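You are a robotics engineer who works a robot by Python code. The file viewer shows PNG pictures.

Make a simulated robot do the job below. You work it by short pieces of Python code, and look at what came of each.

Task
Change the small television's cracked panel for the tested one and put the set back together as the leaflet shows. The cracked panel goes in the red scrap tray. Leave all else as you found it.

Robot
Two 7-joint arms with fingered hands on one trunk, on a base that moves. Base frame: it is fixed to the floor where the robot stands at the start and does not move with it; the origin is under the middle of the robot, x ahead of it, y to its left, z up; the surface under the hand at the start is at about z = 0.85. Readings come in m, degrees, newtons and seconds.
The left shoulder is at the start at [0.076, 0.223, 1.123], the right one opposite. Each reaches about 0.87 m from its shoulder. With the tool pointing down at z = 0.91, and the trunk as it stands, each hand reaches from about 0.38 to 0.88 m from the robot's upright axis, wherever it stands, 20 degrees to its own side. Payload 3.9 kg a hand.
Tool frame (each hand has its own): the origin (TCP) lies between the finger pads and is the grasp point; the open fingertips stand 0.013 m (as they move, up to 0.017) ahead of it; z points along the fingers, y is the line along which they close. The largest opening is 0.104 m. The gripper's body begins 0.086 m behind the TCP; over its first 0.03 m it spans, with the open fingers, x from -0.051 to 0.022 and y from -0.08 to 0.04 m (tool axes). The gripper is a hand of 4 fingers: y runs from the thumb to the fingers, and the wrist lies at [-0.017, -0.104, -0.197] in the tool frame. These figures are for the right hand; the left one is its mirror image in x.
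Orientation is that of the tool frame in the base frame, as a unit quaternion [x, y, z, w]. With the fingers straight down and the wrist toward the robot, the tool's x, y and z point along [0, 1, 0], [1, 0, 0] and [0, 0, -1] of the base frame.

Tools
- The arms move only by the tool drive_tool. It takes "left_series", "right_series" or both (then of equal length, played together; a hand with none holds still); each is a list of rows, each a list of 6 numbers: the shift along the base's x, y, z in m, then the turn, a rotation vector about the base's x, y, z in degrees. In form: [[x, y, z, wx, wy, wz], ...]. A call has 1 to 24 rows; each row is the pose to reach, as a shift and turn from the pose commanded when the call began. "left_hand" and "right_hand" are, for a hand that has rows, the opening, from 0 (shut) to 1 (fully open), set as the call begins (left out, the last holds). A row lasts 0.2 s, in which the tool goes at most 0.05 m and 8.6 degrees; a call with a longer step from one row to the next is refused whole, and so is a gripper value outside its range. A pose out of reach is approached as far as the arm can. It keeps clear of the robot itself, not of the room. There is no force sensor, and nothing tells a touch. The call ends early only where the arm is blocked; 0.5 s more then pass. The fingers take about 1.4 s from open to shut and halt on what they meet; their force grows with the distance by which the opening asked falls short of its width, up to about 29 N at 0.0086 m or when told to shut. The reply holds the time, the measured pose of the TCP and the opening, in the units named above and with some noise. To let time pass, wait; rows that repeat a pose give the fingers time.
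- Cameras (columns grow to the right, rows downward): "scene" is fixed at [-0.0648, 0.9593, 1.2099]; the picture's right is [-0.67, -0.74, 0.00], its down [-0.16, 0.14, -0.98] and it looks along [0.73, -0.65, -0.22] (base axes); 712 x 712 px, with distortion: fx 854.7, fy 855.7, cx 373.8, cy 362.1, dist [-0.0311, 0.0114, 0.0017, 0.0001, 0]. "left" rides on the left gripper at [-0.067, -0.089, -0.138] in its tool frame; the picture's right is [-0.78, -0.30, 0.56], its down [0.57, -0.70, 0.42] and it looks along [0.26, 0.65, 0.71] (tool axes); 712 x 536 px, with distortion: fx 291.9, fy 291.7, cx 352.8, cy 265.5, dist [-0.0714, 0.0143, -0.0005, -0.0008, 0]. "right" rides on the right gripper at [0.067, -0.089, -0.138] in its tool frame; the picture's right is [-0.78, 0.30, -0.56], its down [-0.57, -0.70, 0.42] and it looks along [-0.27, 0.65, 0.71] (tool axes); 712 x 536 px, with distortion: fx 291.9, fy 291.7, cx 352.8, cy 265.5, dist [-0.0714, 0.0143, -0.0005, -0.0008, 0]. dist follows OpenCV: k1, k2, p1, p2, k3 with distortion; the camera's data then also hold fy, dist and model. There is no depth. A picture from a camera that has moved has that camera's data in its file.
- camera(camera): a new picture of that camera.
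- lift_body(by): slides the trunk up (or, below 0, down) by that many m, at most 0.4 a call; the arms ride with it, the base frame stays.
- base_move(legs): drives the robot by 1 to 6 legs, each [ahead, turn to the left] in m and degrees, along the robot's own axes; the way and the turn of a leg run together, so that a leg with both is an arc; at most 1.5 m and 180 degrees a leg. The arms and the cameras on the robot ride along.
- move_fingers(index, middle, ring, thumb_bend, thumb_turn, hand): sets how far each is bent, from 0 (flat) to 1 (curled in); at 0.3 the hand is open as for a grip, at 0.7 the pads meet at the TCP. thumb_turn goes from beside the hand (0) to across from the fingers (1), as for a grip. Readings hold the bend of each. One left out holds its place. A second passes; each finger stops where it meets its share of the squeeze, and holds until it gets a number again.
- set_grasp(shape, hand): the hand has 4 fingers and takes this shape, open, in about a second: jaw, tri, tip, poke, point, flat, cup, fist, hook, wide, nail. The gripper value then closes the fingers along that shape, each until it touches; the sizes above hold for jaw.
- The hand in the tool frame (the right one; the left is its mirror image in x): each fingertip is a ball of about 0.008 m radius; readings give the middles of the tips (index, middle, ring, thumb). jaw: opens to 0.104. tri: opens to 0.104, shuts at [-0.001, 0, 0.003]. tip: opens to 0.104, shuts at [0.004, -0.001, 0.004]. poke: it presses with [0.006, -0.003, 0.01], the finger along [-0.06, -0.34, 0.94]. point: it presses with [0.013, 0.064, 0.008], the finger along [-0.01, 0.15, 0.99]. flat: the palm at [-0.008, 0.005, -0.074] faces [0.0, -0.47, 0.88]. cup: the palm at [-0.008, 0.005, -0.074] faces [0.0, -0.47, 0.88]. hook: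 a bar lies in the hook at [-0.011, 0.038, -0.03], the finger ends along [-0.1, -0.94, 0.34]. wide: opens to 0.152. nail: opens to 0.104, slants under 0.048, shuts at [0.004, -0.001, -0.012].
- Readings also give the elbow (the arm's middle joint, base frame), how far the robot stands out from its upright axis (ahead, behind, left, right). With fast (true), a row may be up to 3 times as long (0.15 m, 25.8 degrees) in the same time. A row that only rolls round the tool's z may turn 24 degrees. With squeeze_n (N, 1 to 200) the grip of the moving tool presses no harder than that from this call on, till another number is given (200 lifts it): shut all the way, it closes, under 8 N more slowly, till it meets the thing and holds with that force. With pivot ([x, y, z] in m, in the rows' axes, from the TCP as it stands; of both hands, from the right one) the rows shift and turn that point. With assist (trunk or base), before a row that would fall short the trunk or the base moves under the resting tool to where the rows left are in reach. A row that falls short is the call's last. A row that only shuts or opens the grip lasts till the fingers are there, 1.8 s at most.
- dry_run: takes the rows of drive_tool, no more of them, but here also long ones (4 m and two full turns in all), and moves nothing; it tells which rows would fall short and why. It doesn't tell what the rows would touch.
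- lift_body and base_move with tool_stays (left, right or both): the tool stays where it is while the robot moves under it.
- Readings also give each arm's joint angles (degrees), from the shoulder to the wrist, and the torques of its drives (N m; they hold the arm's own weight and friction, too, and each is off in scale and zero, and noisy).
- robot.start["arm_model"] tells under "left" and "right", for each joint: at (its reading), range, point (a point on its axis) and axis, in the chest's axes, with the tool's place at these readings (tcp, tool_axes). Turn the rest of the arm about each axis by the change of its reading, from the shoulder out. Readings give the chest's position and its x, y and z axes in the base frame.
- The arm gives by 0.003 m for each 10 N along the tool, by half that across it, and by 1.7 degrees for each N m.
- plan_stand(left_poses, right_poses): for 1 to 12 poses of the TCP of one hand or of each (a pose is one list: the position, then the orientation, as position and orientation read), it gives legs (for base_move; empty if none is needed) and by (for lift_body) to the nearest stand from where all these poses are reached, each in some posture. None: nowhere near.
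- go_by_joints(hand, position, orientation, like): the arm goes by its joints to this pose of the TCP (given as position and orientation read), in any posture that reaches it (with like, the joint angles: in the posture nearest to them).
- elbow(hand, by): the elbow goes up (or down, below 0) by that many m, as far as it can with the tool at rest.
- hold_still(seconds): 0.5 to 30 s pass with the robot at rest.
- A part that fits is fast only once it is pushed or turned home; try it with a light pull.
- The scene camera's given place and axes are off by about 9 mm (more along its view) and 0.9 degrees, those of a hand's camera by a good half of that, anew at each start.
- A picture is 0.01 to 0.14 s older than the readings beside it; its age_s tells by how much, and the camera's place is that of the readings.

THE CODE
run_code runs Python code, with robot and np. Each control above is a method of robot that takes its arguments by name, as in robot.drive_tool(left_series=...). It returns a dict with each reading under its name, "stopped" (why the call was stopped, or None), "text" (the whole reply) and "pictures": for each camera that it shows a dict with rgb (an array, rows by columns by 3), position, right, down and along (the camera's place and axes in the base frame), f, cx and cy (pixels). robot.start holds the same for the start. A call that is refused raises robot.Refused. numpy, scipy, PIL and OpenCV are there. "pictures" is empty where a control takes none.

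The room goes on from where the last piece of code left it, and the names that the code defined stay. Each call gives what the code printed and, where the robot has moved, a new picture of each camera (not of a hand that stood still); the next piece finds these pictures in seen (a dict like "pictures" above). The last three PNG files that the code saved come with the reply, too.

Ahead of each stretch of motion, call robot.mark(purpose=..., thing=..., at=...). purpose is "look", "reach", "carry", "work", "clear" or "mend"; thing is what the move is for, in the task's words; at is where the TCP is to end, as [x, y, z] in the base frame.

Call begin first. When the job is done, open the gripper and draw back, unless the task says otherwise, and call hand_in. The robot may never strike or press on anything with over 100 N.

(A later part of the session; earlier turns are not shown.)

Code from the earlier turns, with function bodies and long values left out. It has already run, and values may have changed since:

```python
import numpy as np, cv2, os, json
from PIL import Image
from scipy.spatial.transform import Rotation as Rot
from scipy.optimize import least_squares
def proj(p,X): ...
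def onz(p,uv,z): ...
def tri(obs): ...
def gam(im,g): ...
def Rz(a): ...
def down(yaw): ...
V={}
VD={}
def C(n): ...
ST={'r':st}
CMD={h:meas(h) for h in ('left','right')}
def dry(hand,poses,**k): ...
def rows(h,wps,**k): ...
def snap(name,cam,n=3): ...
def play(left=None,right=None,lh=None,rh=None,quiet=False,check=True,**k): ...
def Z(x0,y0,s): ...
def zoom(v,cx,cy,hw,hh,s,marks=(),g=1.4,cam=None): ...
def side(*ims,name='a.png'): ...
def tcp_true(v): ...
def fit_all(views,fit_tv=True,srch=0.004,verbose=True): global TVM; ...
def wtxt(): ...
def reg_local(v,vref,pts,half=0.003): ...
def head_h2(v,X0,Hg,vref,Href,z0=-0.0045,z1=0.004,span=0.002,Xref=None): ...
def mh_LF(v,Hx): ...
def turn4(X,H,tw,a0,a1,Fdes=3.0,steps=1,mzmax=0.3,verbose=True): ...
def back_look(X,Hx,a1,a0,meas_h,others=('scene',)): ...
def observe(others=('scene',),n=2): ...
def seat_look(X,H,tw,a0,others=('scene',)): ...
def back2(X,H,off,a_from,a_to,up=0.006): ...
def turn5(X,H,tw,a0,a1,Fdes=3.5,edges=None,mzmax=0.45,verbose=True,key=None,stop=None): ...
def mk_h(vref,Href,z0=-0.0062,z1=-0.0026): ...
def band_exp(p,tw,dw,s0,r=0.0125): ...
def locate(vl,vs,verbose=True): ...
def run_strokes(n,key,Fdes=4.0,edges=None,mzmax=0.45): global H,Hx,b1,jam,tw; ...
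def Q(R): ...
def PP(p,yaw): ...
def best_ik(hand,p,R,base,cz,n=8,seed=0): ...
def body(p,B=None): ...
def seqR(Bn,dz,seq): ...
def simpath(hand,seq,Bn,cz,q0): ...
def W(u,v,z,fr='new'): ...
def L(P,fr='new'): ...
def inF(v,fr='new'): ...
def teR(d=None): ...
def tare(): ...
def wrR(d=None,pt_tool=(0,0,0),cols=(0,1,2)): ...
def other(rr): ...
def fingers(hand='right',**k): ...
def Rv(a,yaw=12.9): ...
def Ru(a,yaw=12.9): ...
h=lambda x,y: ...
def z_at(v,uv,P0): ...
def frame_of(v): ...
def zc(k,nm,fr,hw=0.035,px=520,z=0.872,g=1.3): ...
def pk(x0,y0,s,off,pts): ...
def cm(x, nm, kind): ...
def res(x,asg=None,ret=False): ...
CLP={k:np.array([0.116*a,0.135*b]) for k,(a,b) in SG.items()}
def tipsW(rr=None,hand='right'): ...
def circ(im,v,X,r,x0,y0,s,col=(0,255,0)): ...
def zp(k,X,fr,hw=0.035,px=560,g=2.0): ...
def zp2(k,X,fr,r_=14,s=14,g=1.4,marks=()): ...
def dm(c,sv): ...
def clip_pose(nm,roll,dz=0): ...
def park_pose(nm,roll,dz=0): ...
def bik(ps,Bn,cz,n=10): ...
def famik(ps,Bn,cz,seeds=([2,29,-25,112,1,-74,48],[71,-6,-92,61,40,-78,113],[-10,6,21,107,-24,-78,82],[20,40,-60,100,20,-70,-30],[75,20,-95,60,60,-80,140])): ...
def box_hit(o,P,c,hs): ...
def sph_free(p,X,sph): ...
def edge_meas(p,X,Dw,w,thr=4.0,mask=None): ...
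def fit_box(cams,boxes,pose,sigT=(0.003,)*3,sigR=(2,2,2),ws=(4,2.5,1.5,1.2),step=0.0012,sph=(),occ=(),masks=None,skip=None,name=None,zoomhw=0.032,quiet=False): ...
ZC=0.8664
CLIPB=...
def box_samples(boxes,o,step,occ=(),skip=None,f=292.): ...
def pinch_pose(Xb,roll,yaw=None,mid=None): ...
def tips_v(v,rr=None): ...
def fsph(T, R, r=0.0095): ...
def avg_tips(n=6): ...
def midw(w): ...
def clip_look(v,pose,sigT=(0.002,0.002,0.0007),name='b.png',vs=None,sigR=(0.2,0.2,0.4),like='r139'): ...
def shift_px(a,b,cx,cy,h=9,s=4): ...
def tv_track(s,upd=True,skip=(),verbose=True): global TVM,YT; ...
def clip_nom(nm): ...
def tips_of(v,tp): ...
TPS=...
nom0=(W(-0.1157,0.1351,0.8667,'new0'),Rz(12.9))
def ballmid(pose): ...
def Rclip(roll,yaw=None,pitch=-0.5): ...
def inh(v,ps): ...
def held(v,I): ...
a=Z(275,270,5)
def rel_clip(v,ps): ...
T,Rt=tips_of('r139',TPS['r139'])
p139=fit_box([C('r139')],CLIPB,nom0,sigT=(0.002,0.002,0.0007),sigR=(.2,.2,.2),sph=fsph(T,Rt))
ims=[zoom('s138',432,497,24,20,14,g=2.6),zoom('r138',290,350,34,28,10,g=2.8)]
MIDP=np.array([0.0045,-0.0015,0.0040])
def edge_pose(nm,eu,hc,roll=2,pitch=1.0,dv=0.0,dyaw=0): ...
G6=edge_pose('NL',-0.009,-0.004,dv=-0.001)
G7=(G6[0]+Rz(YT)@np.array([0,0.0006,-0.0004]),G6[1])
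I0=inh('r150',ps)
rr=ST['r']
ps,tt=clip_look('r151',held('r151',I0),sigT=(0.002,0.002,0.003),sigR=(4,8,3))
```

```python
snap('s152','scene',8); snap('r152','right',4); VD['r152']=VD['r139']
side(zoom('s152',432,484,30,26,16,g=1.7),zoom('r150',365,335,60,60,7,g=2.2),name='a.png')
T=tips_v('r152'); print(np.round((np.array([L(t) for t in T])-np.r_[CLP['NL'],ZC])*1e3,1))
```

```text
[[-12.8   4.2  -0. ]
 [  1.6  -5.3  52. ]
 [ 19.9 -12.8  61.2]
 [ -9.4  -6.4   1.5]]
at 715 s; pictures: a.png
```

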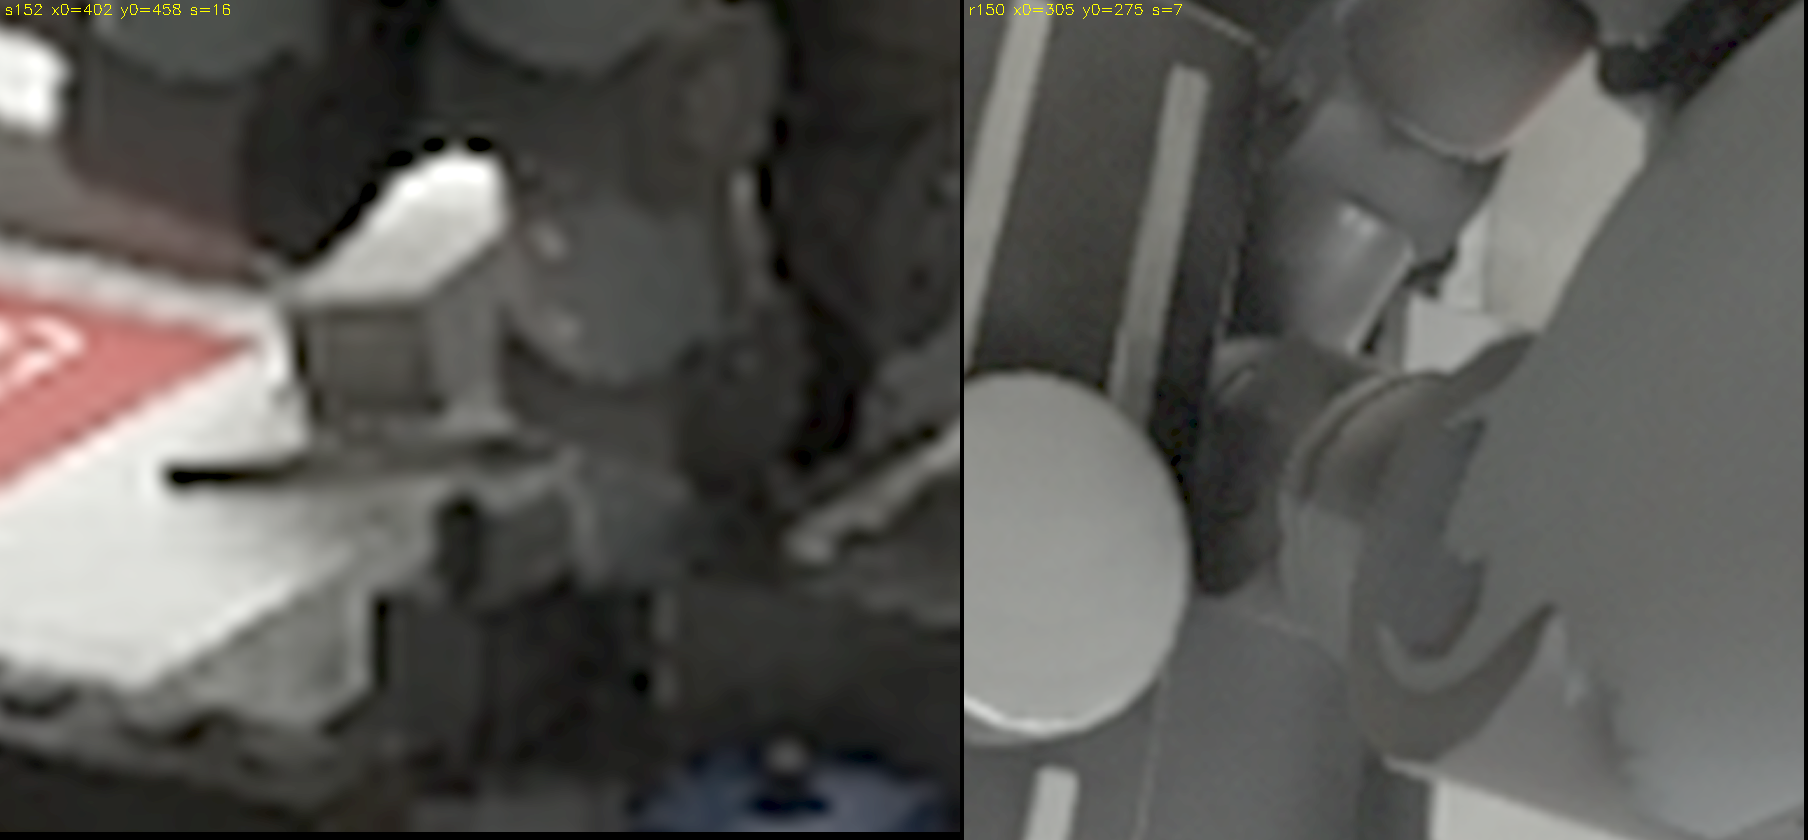

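```python
p0,R0=CMD['right']; U=Rz(YT)@np.array([1.,0,0]); Vv=Rz(YT)@np.array([0,1.,0])
robot.mark(purpose='mend',thing='near-left white clip',at=[float(x) for x in p0+[0,0,0.04]])
play(right=[(p0-0.004*U+[0,0,0.001],R0),(p0-0.005*U+[0,0,0.005],R0),(p0-0.007*U+[0,0,0.011],R0),(p0-0.008*U+[0,0,0.020],R0),(p0-0.005*U+[0,0,0.032],R0),(p0+[0,0,0.040],R0)],squeeze_n=5)
rr=other(robot.set_grasp(shape='nail',hand='right')); print(rr['right_fingertips'],rr['right_bend'],rr['right_width'])
snap('r153','right',3); snap('s153','scene',4); VD['r153']=VD['r139']; tv_track('s153')
side(zoom('r153',345,345,70,70,5,g=1.6),zoom('s153',430,480,36,36,10,g=1.6),name='a.png')
```

```text
right p [0.5562 0.3027 0.9115] err mm [ 0.8 -0.6 -1. ] deg [ 0.08 -0.09  0.01] w 0.0 q [76.8, 71.7, -113.3, 126.5, 31.8, -17.0, 42.3] tq [13.5, 5.04, 7.9, 0.8, -0.84, 0.44, -0.02]
t 716.4 stopped None chest [0.1155, 0.1726, 1.2718]
[[0.0111, 0.05, 0.0049], [-0.0104, -0.0023, -0.0465], [-0.0308, -0.0064, -0.0537], [-0.0003, -0.0556, 0.0028]] [0.35, 0.93, 0.95, 0.32, 0.98] 0.0958
set moved mm [-0.29  0.23] deg 0.045 n 15 med 0.07 max 0.26
at 718 s; pictures: scene, right, a.png
```

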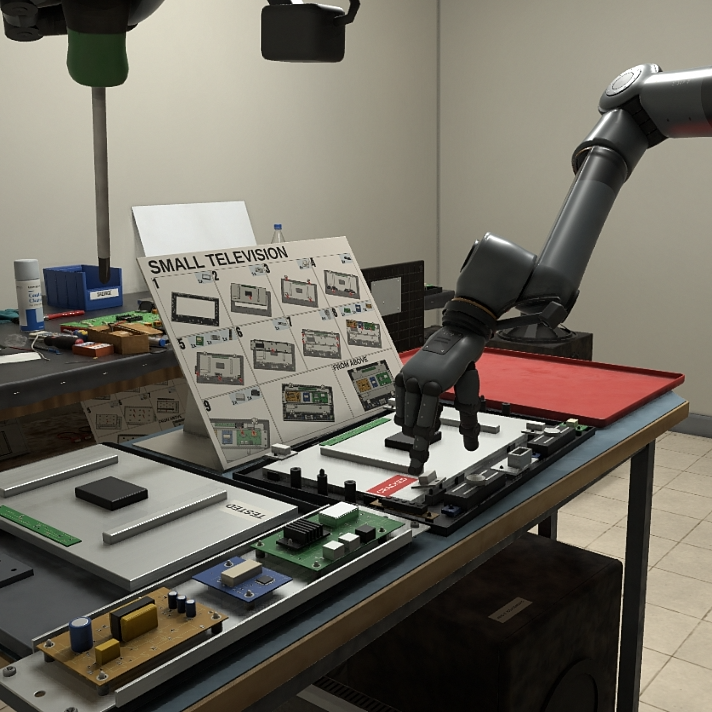

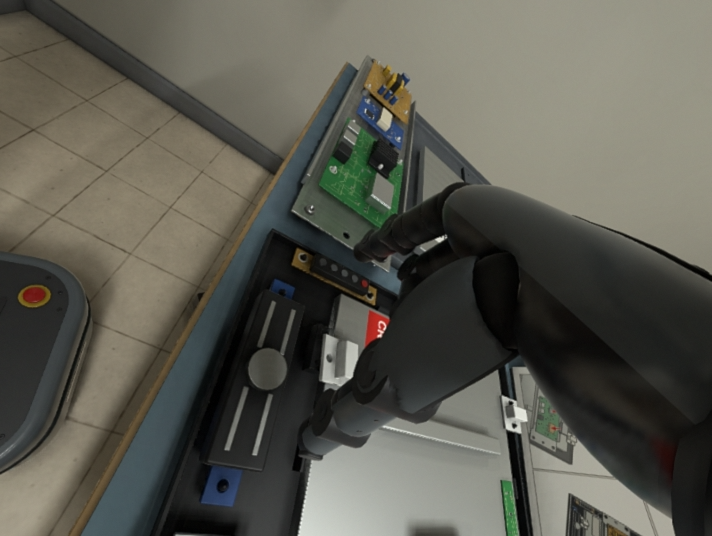

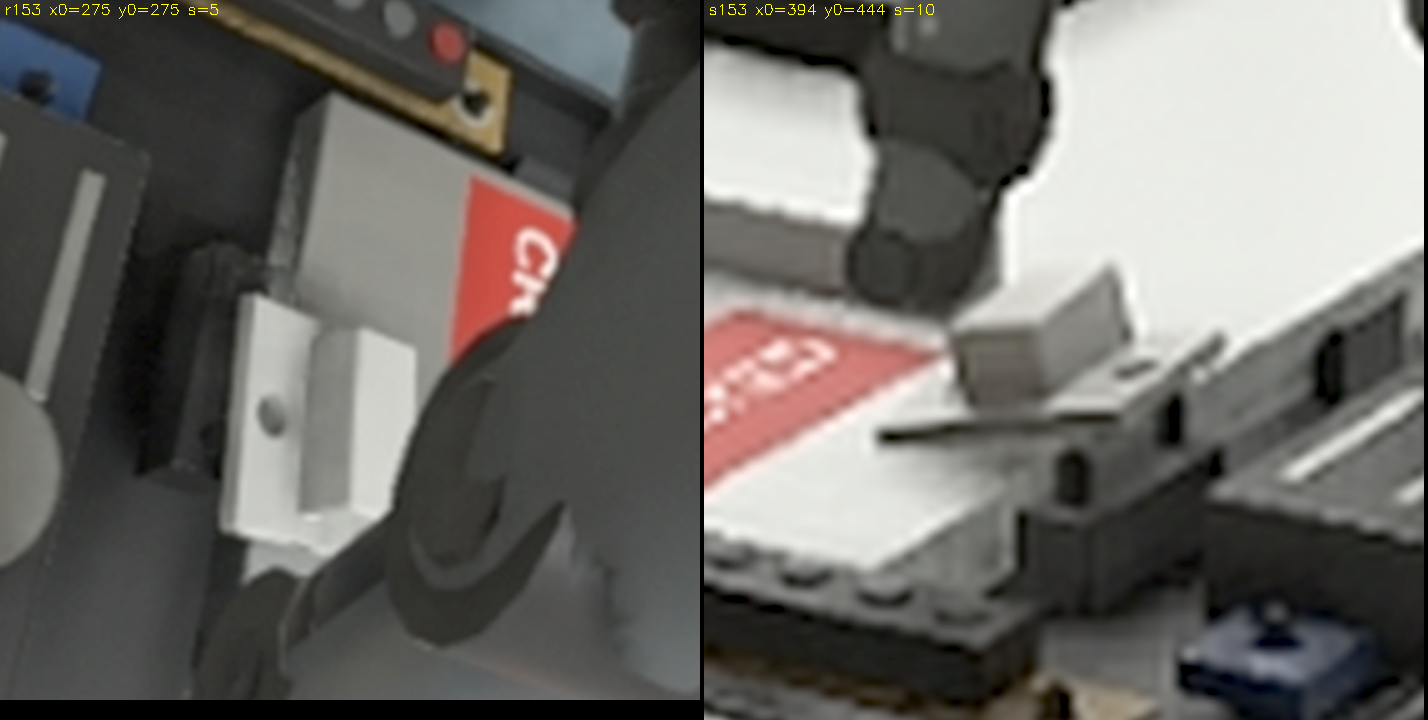

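```python
def corners(kind):
    sq=np.array([[1,1],[1,-1],[-1,-1],[-1,1]])
    return {'P':np.c_[sq*[0.015,0.016],[0]*4],'H':np.c_[sq*[0.012,0.0055],[0.01]*4],'B':np.c_[sq*[0.012,0.0055],[0]*4]}[kind]
from scipy.optimize import linear_sum_assignment as lsa
def fit_picks(PKs,pose):
    x=np.zeros(6); P_=lambda x:(pose[0]+x[:3],pose[1]@Rot.from_rotvec(x[3:]).as_matrix())
    for it in range(4):
        pp,RR=P_(x); A=[]
        for v,kind,pts in PKs:
            uv=proj(C(v),pp+corners(kind)@RR.T); A.append(lsa(np.linalg.norm(np.array(pts)[:,None]-uv[None],axis=2)**2)[1])
        def res(x):
            pp,RR=P_(x); return np.concatenate([(proj(C(v),pp+corners(kind)[a]@RR.T)-np.array(pts)).ravel() for (v,kind,pts),a in zip(PKs,A)])
        s_=least_squares(res,x,x_scale=[.001]*3+[.03]*3,loss='soft_l1'); x=s_.x
    print('picks rms',np.sqrt(np.mean(s_.fun**2))); return P_(x)
fit_all(['r153'],fit_tv=False)
PKs=[('r153','P',pk(275,275,5,0,[(253,296),(235,530)])),('r153','H',pk(275,275,5,0,[(358,328),(415,350),(350,510)])),('r153','B',pk(275,275,5,0,[(320,333),(303,512)])),
('s153','H',pk(394,444,10,704,[(950,333),(1033,322),(1110,268)])),('s153','P',pk(394,444,10,704,[(880,428),(1112,405),(1220,335)]))]
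ps=fit_picks(PKs,(W(-0.103,0.124,0.870),Rv(14,YT)@Rz(YT+80)))
T=tips_v('r153'); Rt=tcp_true('r153')[1]
mk=np.zeros((536,712),np.uint8); cv2.fillPoly(mk,[np.array([(380,330),(362,348),(353,372),(335,388),(322,387),(300,420),(300,470),(712,536),(712,250),(400,290)])],1)
ps=fit_box([C('r153'),C('s153')],CLIPB,ps,sigR=(3,3,3),ws=(2.5,1.5,1.2),sph=fsph(T,Rt),masks=[mk>0,None],name='a.png')
print(np.round(L(ps[0]),4)); print(np.round(Rz(YT).T@ps[1],3))
```

```text
r153 tv 2 med 0.80 static 3 med 0.17 (array([-0.4,  1.3,  0.7]), array([-0.11,  0.06,  0.04]))
TVM [ 2.6669  0.0094 -0.0029]
picks rms 0.8248354488133809
d mm [-0.49  0.3   0.28] deg [ 0.37  1.64 -1.54] sd [0.22 0.24 0.18 0.82 0.85 1.09] n/med [(155, 0.28), (181, 0.21)]
[-0.101   0.1274  0.87  ]
[[-0.115 -0.966  0.231]
 [ 0.993 -0.112  0.026]
 [ 0.001  0.232  0.973]]
at 718 s; pictures: a.png
```

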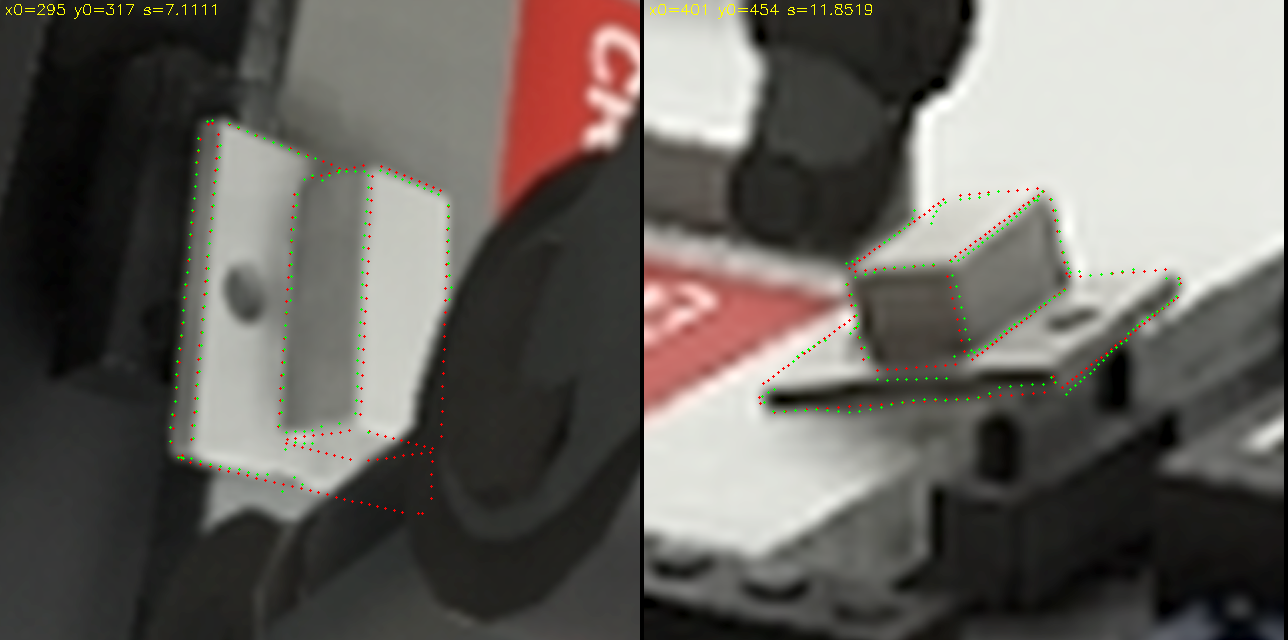

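```python
psX=ps
def hand_for(ps,axis,skew,roll=0,pitch=0):
    """hand square to the clip, the thumb-to-index line along +axis (a unit vector in the clip's frame)"""
    a=np.degrees(np.arctan2(axis[1],axis[0])); yy=np.array(axis,float); xx=np.cross(yy,[0,0,-1.])
    return ps[1]@Rot.from_rotvec(np.radians(pitch)*-xx).as_matrix()@Rot.from_rotvec(np.radians(-roll)*yy).as_matrix()@down(a-skew)
RH=hand_for(psX,[1,0,0],10); print(np.round(Rz(YT).T@RH,2))
PH=psX[0]+psX[1][:,2]*0.024-RH@np.array([0.004,-0.001,0.0])
seq=rows('right',[(PH,RH,0.01,5)]); print(len(seq),dry('right',seq))
play(right=seq,rh=0.40); play(right=[seq[-1]],quiet=True)
rr=ST['r']; print(rr['right_fingertips'],rr['right_bend'],rr['right_width'])
snap('r154','right',4); snap('s154','scene',6); VD['r154']=VD['r153']
T=tips_v('r154'); ims=[]
for v,c_,hw,s_ in[('r154',(355,335),65,6),('s154',(430,465),32,12)]:
    im=zoom(v,*c_,hw,hw,s_,g=2.0)
    for i in(0,3): circ(im,v,T[i],0.008,c_[0]-hw,c_[1]-hw,s_)
    ims.append(im)
side(*ims,name='a.png')
```

```text
[[-0.97  0.05 -0.23]
 [ 0.06  1.   -0.03]
 [ 0.23 -0.04 -0.97]]
5 every row is in reach
right fingertips at the last pose, as now bent (base frame): [[0.564, 0.356, 0.889], [0.607, 0.306, 0.935], [0.627, 0.306, 0.938], [0.595, 0.247, 0.893]]
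right p [0.5847 0.3049 0.8925] err mm [-0.8  0.7  0.1] deg [0.06 0.12 0.16] w 0.0416 q [56.7, 63.4, -76.6, 109.4, 101.0, -42.4, -24.0] tq [14.67, 6.44, 8.6, 0.99, -0.59, 0.5, 0.0]
t 720.2 stopped None chest [0.1168, 0.1731, 1.27]
[[0.0096, 0.0271, -0.0116], [-0.0104, -0.0023, -0.0465], [-0.0303, -0.0064, -0.0538], [0.0017, -0.029, -0.0125]] [0.65, 0.93, 0.95, 0.43, 1.0] 0.0406
at 721 s; pictures: scene, right, a.png
```

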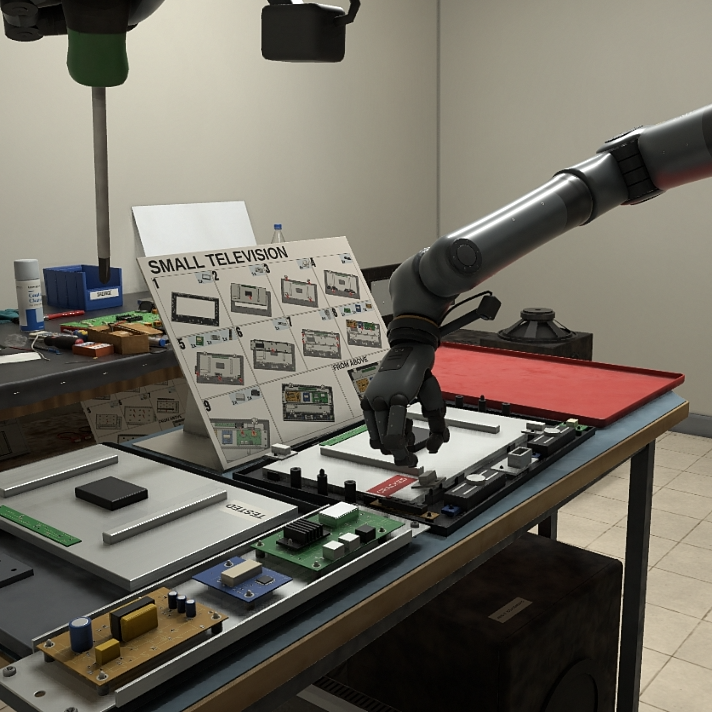

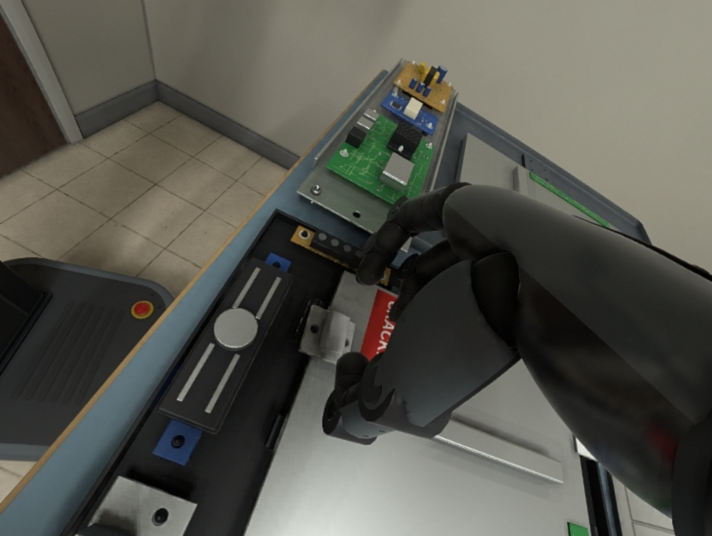

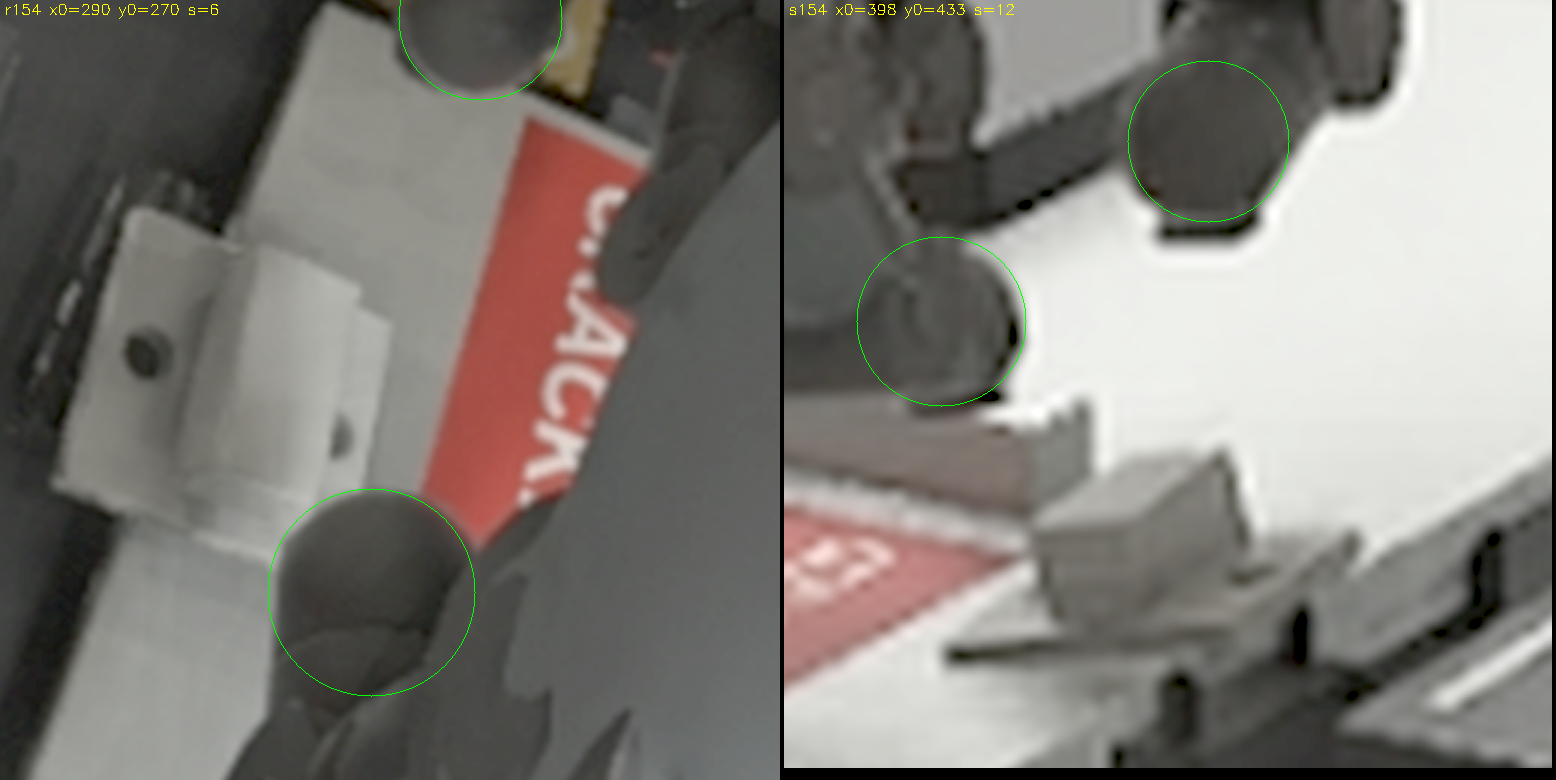

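```python
ks=['l18','l19','l20','l22','r18','r19','r20','r22']
ims=[gam(cv2.resize(V[k]['rgb'],None,fx=0.68,fy=0.68,interpolation=cv2.INTER_AREA),1.6).copy() for k in ks]
for im,k in zip(ims,ks): cv2.putText(im,k,(4,16),0,0.6,(255,255,0),1)
Image.fromarray(np.vstack([np.hstack(ims[:4]),np.hstack(ims[4:])])).save('a.png')
side(zoom('s154',433,447,14,14,28,g=2.4),zoom('s154',411,460,14,14,28,g=2.4),name='b.png')
side(zoom('r154',345,395,50,50,8,g=2.6),zoom('r154',385,245,50,50,8,g=2.6),name='c.png')
```

```text
at 721 s; pictures: a.png, b.png, c.png
```

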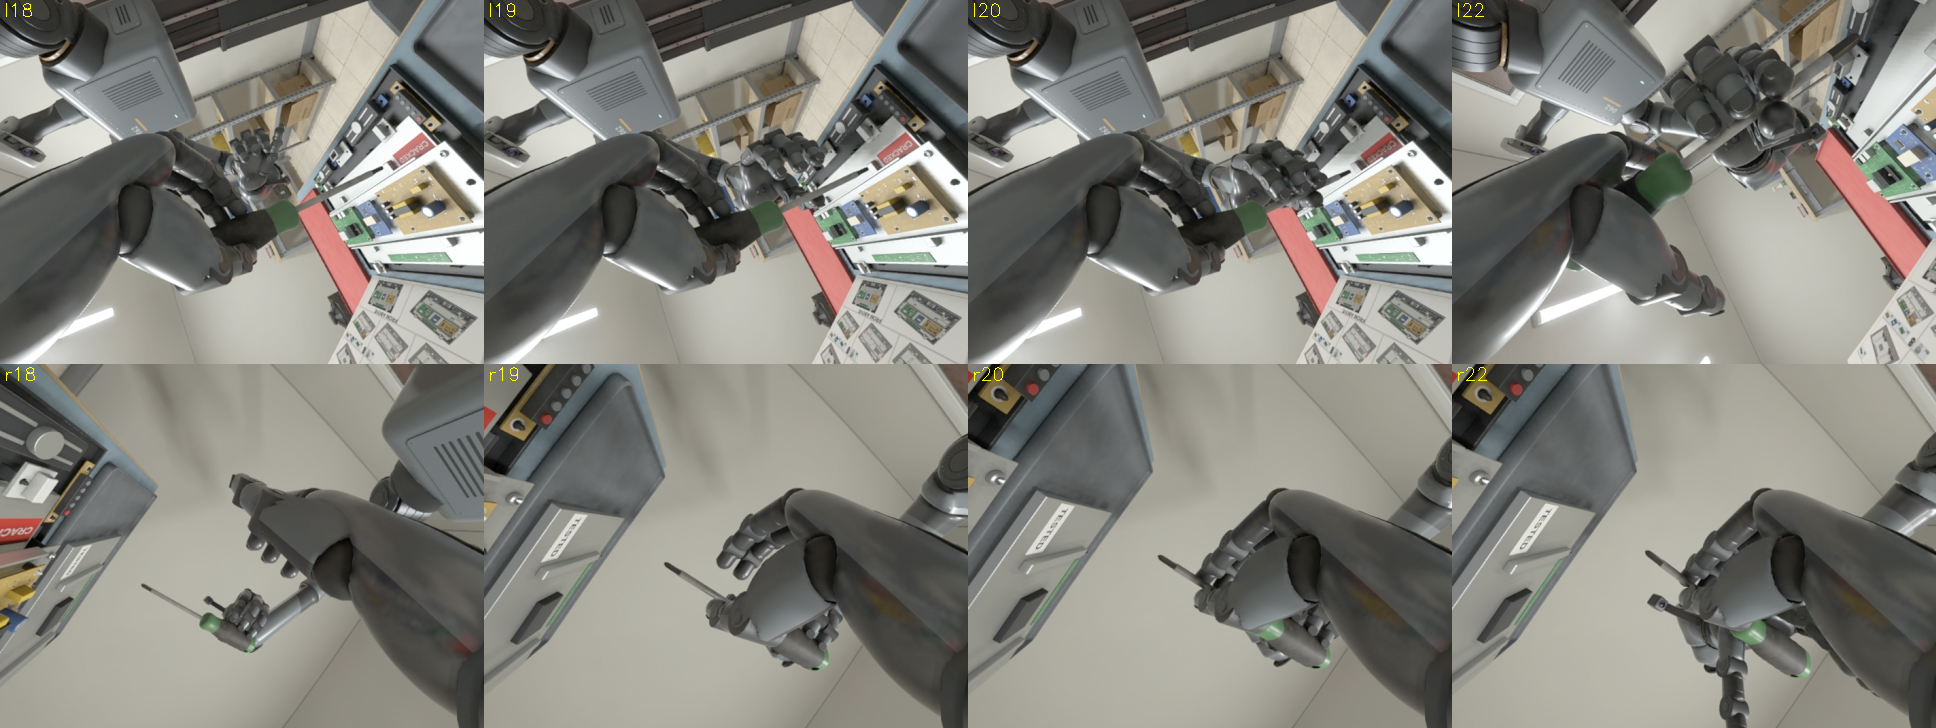

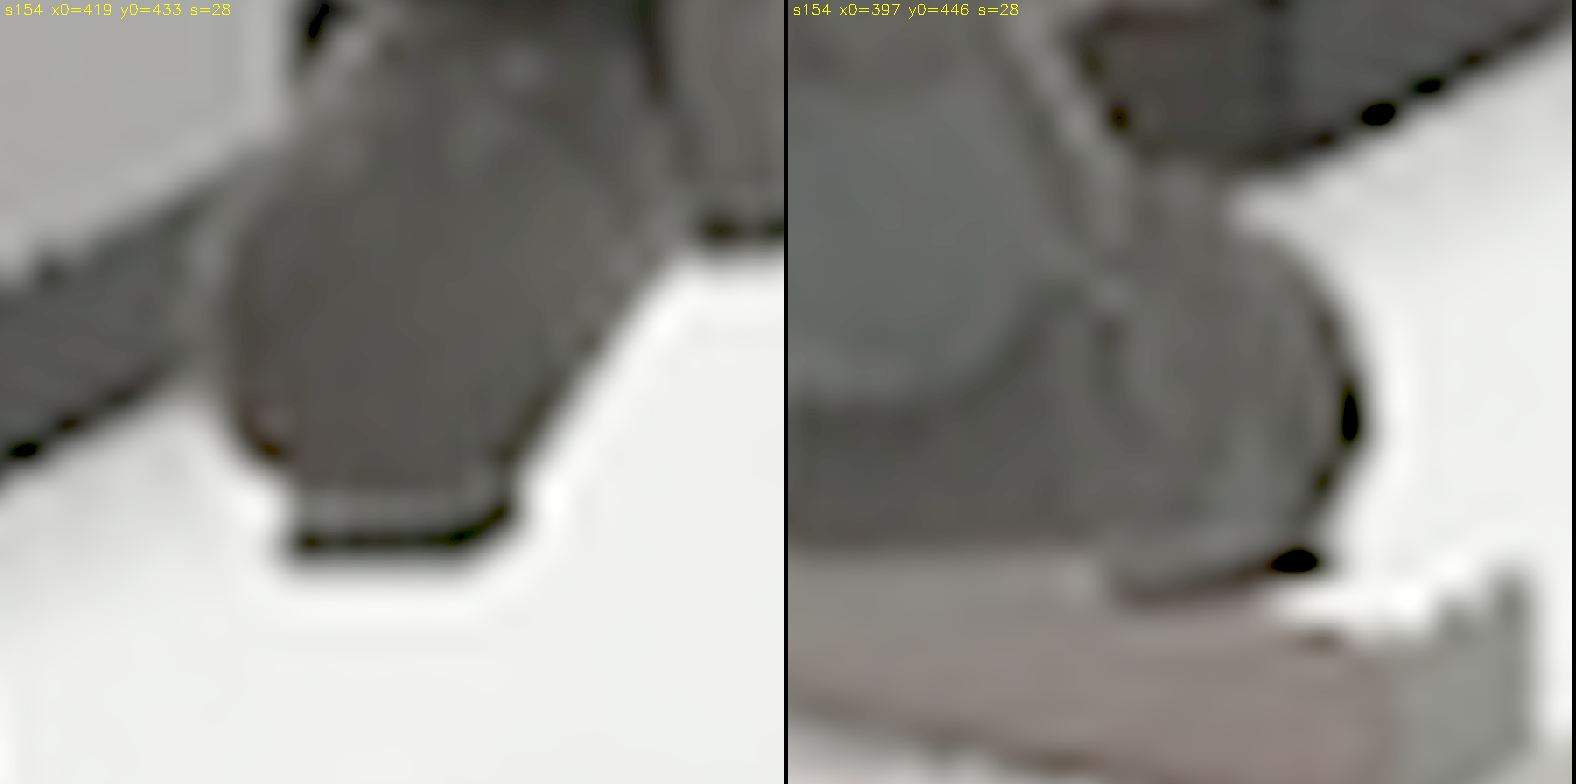

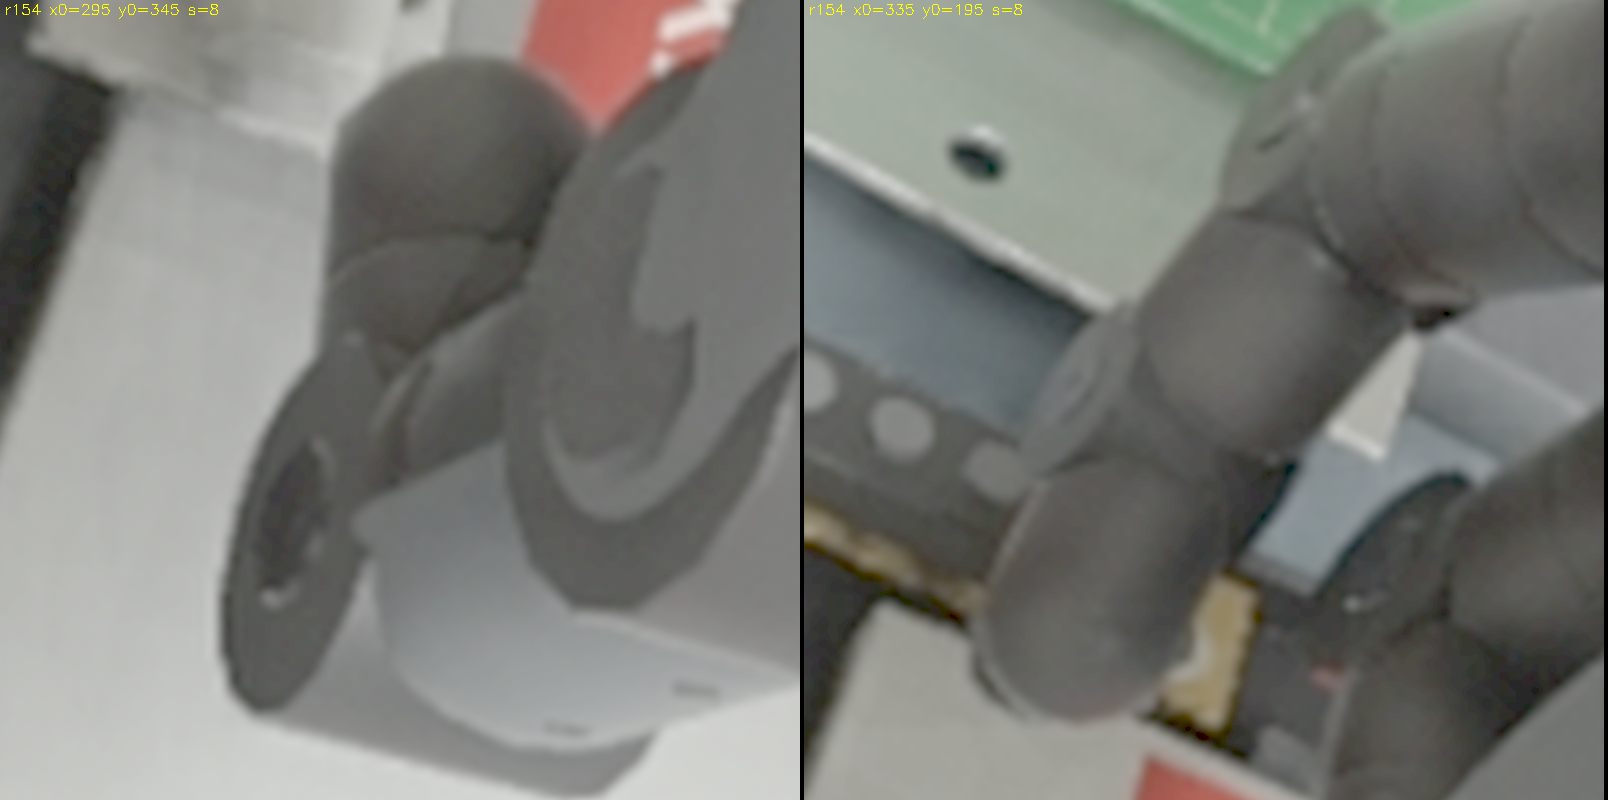

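```python
pt,Rt=tcp_true('r154')
def ball_c(vs_pts): return tri(vs_pts)
cT,e=tri([(C('r154'),Z(295,345,8)(466,190)),(C('s154'),Z(419,433,28)(405,300))]); print('thumb centre',np.round(Rt.T@(cT-pt),4),e)
nT,e=tri([(C('r154'),Z(295,345,8)(338,125)),(C('s154'),Z(419,433,28)(470,565))]); print('thumb nail',np.round(Rt.T@(nT-cT)*1e3,1),e)
cI,e=tri([(C('r154'),Z(335,195,8)(1088-804,618)),(C('s154'),Z(397,446,28)(1190-788,405))]); print('index centre',np.round(Rt.T@(cI-pt),4),e)
for q in[(972,672),(1020,720)]:
    nI,e=tri([(C('r154'),Z(335,195,8)(q[0]-804,q[1])),(C('s154'),Z(397,446,28)(1325-788,572))]); print('index nail',np.round(Rt.T@(nI-cI)*1e3,1),e)
for nm,c_,r_px in(('thumb',cT,134/8),('index',cI,104/8)): print(nm,'radius',r_px*np.linalg.norm(c_-C('r154')['position'])/292*((c_-C('r154')['position'])@C('r154')['along']/np.linalg.norm(c_-C('r154')['position'])))
jT,e=tri([(C('r154'),Z(295,345,8)(292,520)),(C('s154'),Z(419,433,28)(760,110))]); print('thumb IP side',np.round(Rt.T@(jT-cT)*1e3,1),e)
```

```text
thumb centre [ 0.0018 -0.0293 -0.0138] [array([-0.2,  0. ]), array([-0.1, -0. ])]
thumb nail [ 3.9  4.2 10.5] [array([ 0.4, -0. ]), array([0.2, 0.1])]
index centre [ 0.0098  0.0277 -0.0112] [array([-0.7,  0.1]), array([-0.3, -0.2])]
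index nail [ 2.9 -3.1  8.3] [array([ 0.2, -0. ]), array([0.1, 0.1])]
index nail [-0.5 -5.6  8.3] [array([-2.4,  0.3]), array([-1.1, -0.6])]
thumb radius 0.007645845744102239
index radius 0.007550411036965445
thumb IP side [  4.5 -21.1  -1.9] [array([-0.2,  0. ]), array([-0.1, -0. ])]
at 721 s; pictures: none, as the robot has not moved
```

```python
mk=np.zeros((536,712),np.uint8); cv2.circle(mk,(353,369),20,1,-1); cv2.circle(mk,(370,272),17,1,-1)
T=tips_v('r154'); pt,Rt=tcp_true('r154')
ps=fit_box([C('r154')],CLIPB,psX,sigT=(0.002,0.002,0.001),sigR=(1,1,1),masks=[mk>0])
ps2=fit_box([C('s154')],CLIPB,psX,sigT=(0.001,0.001,0.001),sigR=(1,1,1))
tt=((T-ps[0])@ps[1])[[0,3]]; print(np.round(tt*1e3,1)); print('by both cameras',np.round((np.array([cI,cT])-psX[0])@psX[1]*1e3,1))
MIDN=np.array([0.005,-0.001,-0.0121])
p0,R0=CMD['right']; print('commanded',np.round((p0+R0@MIDN-psX[0])@psX[1]*1e3,1))
```

```text
d mm [ 0.71  0.04 -0.12] deg [-0.21  0.01 -0.08] sd [0.35 0.34 0.71 0.71 0.78 0.64] n/med [(168, 0.26)]
d mm [-0.03  0.09 -0.15] deg [ 0.32 -0.3  -0.05] sd [0.87 0.52 0.29 0.73 0.71 0.87] n/med [(186, 0.21)]
[[ 29.3   0.7  35.6]
 [-27.4   2.4  36.3]]
by both cameras [[ 30.6   0.9  35.1]
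 [-26.9   2.7  37.5]]
commanded [ 0.2  1.  36.1]
at 721 s; pictures: none, as the robot has not moved
```

```python
N_=psX[1][:,2]; R1=Rot.from_rotvec(np.radians(-1.5)*psX[1][:,1]).as_matrix()@R0
print('heights idx,thumb',[(R1@np.array(t))@N_ for t in([0.0087,0.019,-0.0116],[0.001,-0.021,-0.0127])])
Xb=p0+R0@MIDN+psX[1]@np.array([-0.001,-0.0015,-0.0298]); G8=(Xb-R1@MIDN,R1)
robot.mark(purpose='mend',thing='near-left white clip',at=[float(x) for x in G8[0]])
play(right=rows('right',[(G8[0]+N_*0.012,R1,0.008),(G8[0]+N_*0.003,R1,0.005),(G8[0],R1,0.003)]),rh=0.32)
snap('r155','right',2); snap('s155','scene',2); VD['r155']=VD['r153']
def nsph(T,R):
    out=[]
    for t,pts in((T[0],[(0,0,0.0092),(0.008,-0.005,0.0095),(0.016,-0.01,0.011),(0.019,-0.022,0.011),(0.02,-0.035,0.011)]),(T[3],[(0,0,0.0092),(-0.01,-0.002,0.0095),(-0.021,-0.004,0.013),(-0.02,-0.018,0.012),(-0.016,-0.03,0.015),(-0.012,-0.045,0.018)])):
        out+=[(t+R@np.array([0,dy,dz]),r) for dy,dz,r in pts]
    return out
fsph_tip=fsph
def fsph(T,R): return nsph(T,R) if ST['r']['right_shape']=='nail' else fsph_tip(T,R)
print(ST['r']['right_fingertips'],ST['r']['right_shape'])
ps,tt=clip_look('r155',psX,sigR=(1,1,1))
side(zoom('r155',365,325,65,65,6,g=1.8),zoom('s155',430,478,32,32,12,g=1.8),name='a.png')
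```

```text
heights idx,thumb [np.float64(0.012125377481472266), np.float64(0.012158829112040463)]
right p [0.5815 0.3028 0.8632] err mm [0.9 1.1 0.2] deg [-0.15  0.16 -0.1 ] w 0.0335 q [53.8, 61.6, -77.9, 106.7, 100.6, -39.0, -27.0] tq [15.25, 5.4, 8.74, 1.42, -0.61, 0.45, 0.04]
t 722.3 stopped None chest [0.1182, 0.1725, 1.2715]
[[0.01, 0.0242, -0.0109], [-0.0104, -0.0023, -0.0465], [-0.0303, -0.0064, -0.0538], [0.0004, -0.0257, -0.0139]] nail
d mm [ 0.29  0.23 -0.04] deg [-3.16 -0.03 -0.44] sd [0.35 0.28 0.52 1.08 0.7  0.63] n/med [(151, 0.17)]
tips in clip frame mm [[24.7, -1.7, 4.7], [-26.1, -2.9, 6.3]]
at 722 s; pictures: scene, right, b.png, a.png
```

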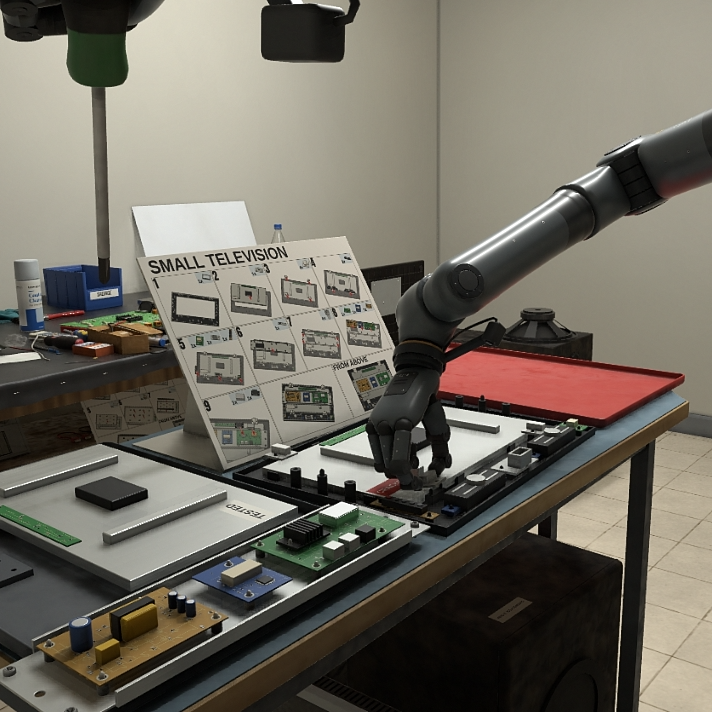

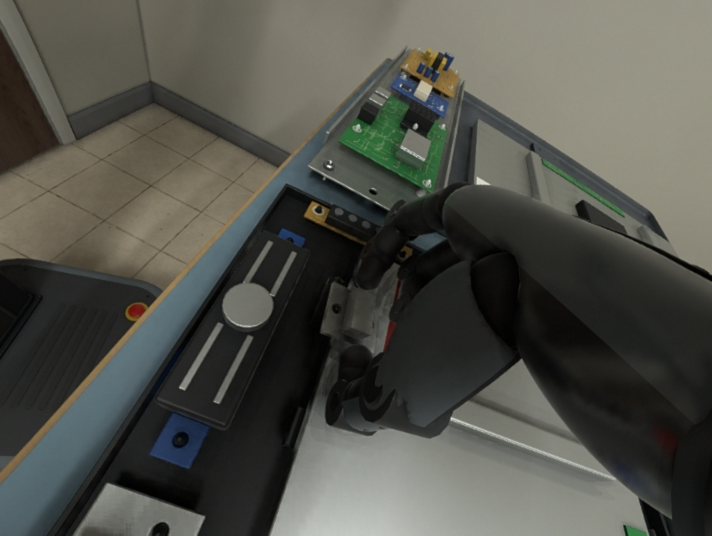

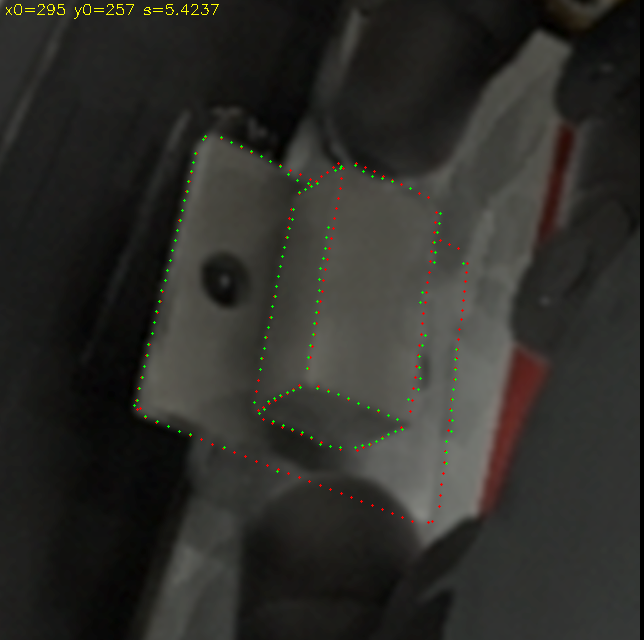

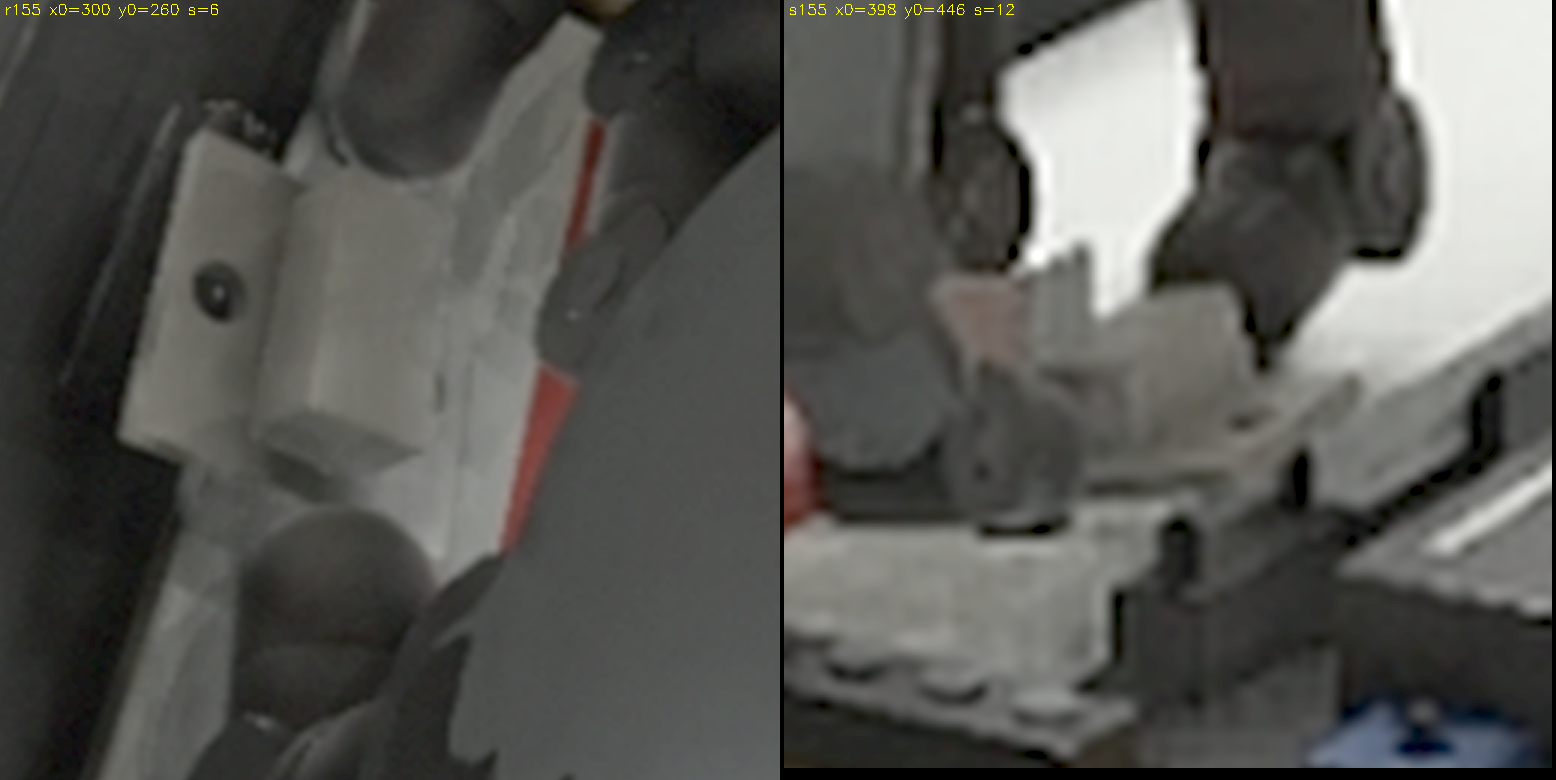

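```python
R2=Rot.from_rotvec(np.radians(-1.3)*psX[1][:,1]).as_matrix()@R1
Xb=Xb+psX[1]@np.array([0.0003,0.0019,0.0016]); G9=(Xb-R2@MIDN,R2)
play(right=[G9],quiet=True); play(right=[G9],rh=0.0,squeeze_n=5); print(ST['r']['right_fingertips'])
snap('r156','right',2); snap('s156','scene',2); VD['r156']=VD['r153']
ps,tt=clip_look('r156',psX,sigR=(2,2,2),vs='s156')
side(zoom('r156',365,325,65,65,6,g=1.8),zoom('s156',430,478,32,32,12,g=1.8),name='a.png')
```

```text
right p [0.5789 0.302  0.8659] err mm [-0.1  0.2  0.9] deg [-0.23  0.06  0.06] w 0.021 q [53.2, 62.2, -77.1, 107.1, 101.9, -38.7, -28.3] tq [14.66, 6.38, 8.95, 0.71, -0.45, 0.42, -0.01]
t 724.3 stopped None chest [0.1182, 0.1724, 1.2715]
[[0.0086, 0.0159, -0.0123], [-0.0116, -0.0032, -0.0493], [-0.0306, -0.0063, -0.0587], [-0.0002, -0.0199, -0.0138]]
d mm [-0.95  0.04  0.38] deg [-0.84 -1.63  1.13] sd [0.24 0.14 0.23 0.98 0.96 0.69] n/med [(114, 0.18), (97, 0.2)]
tips in clip frame mm [[18.4, 0.0, 7.6], [-18.4, -1.9, 8.4]]
at 724 s; pictures: scene, right, b.png, a.png
```

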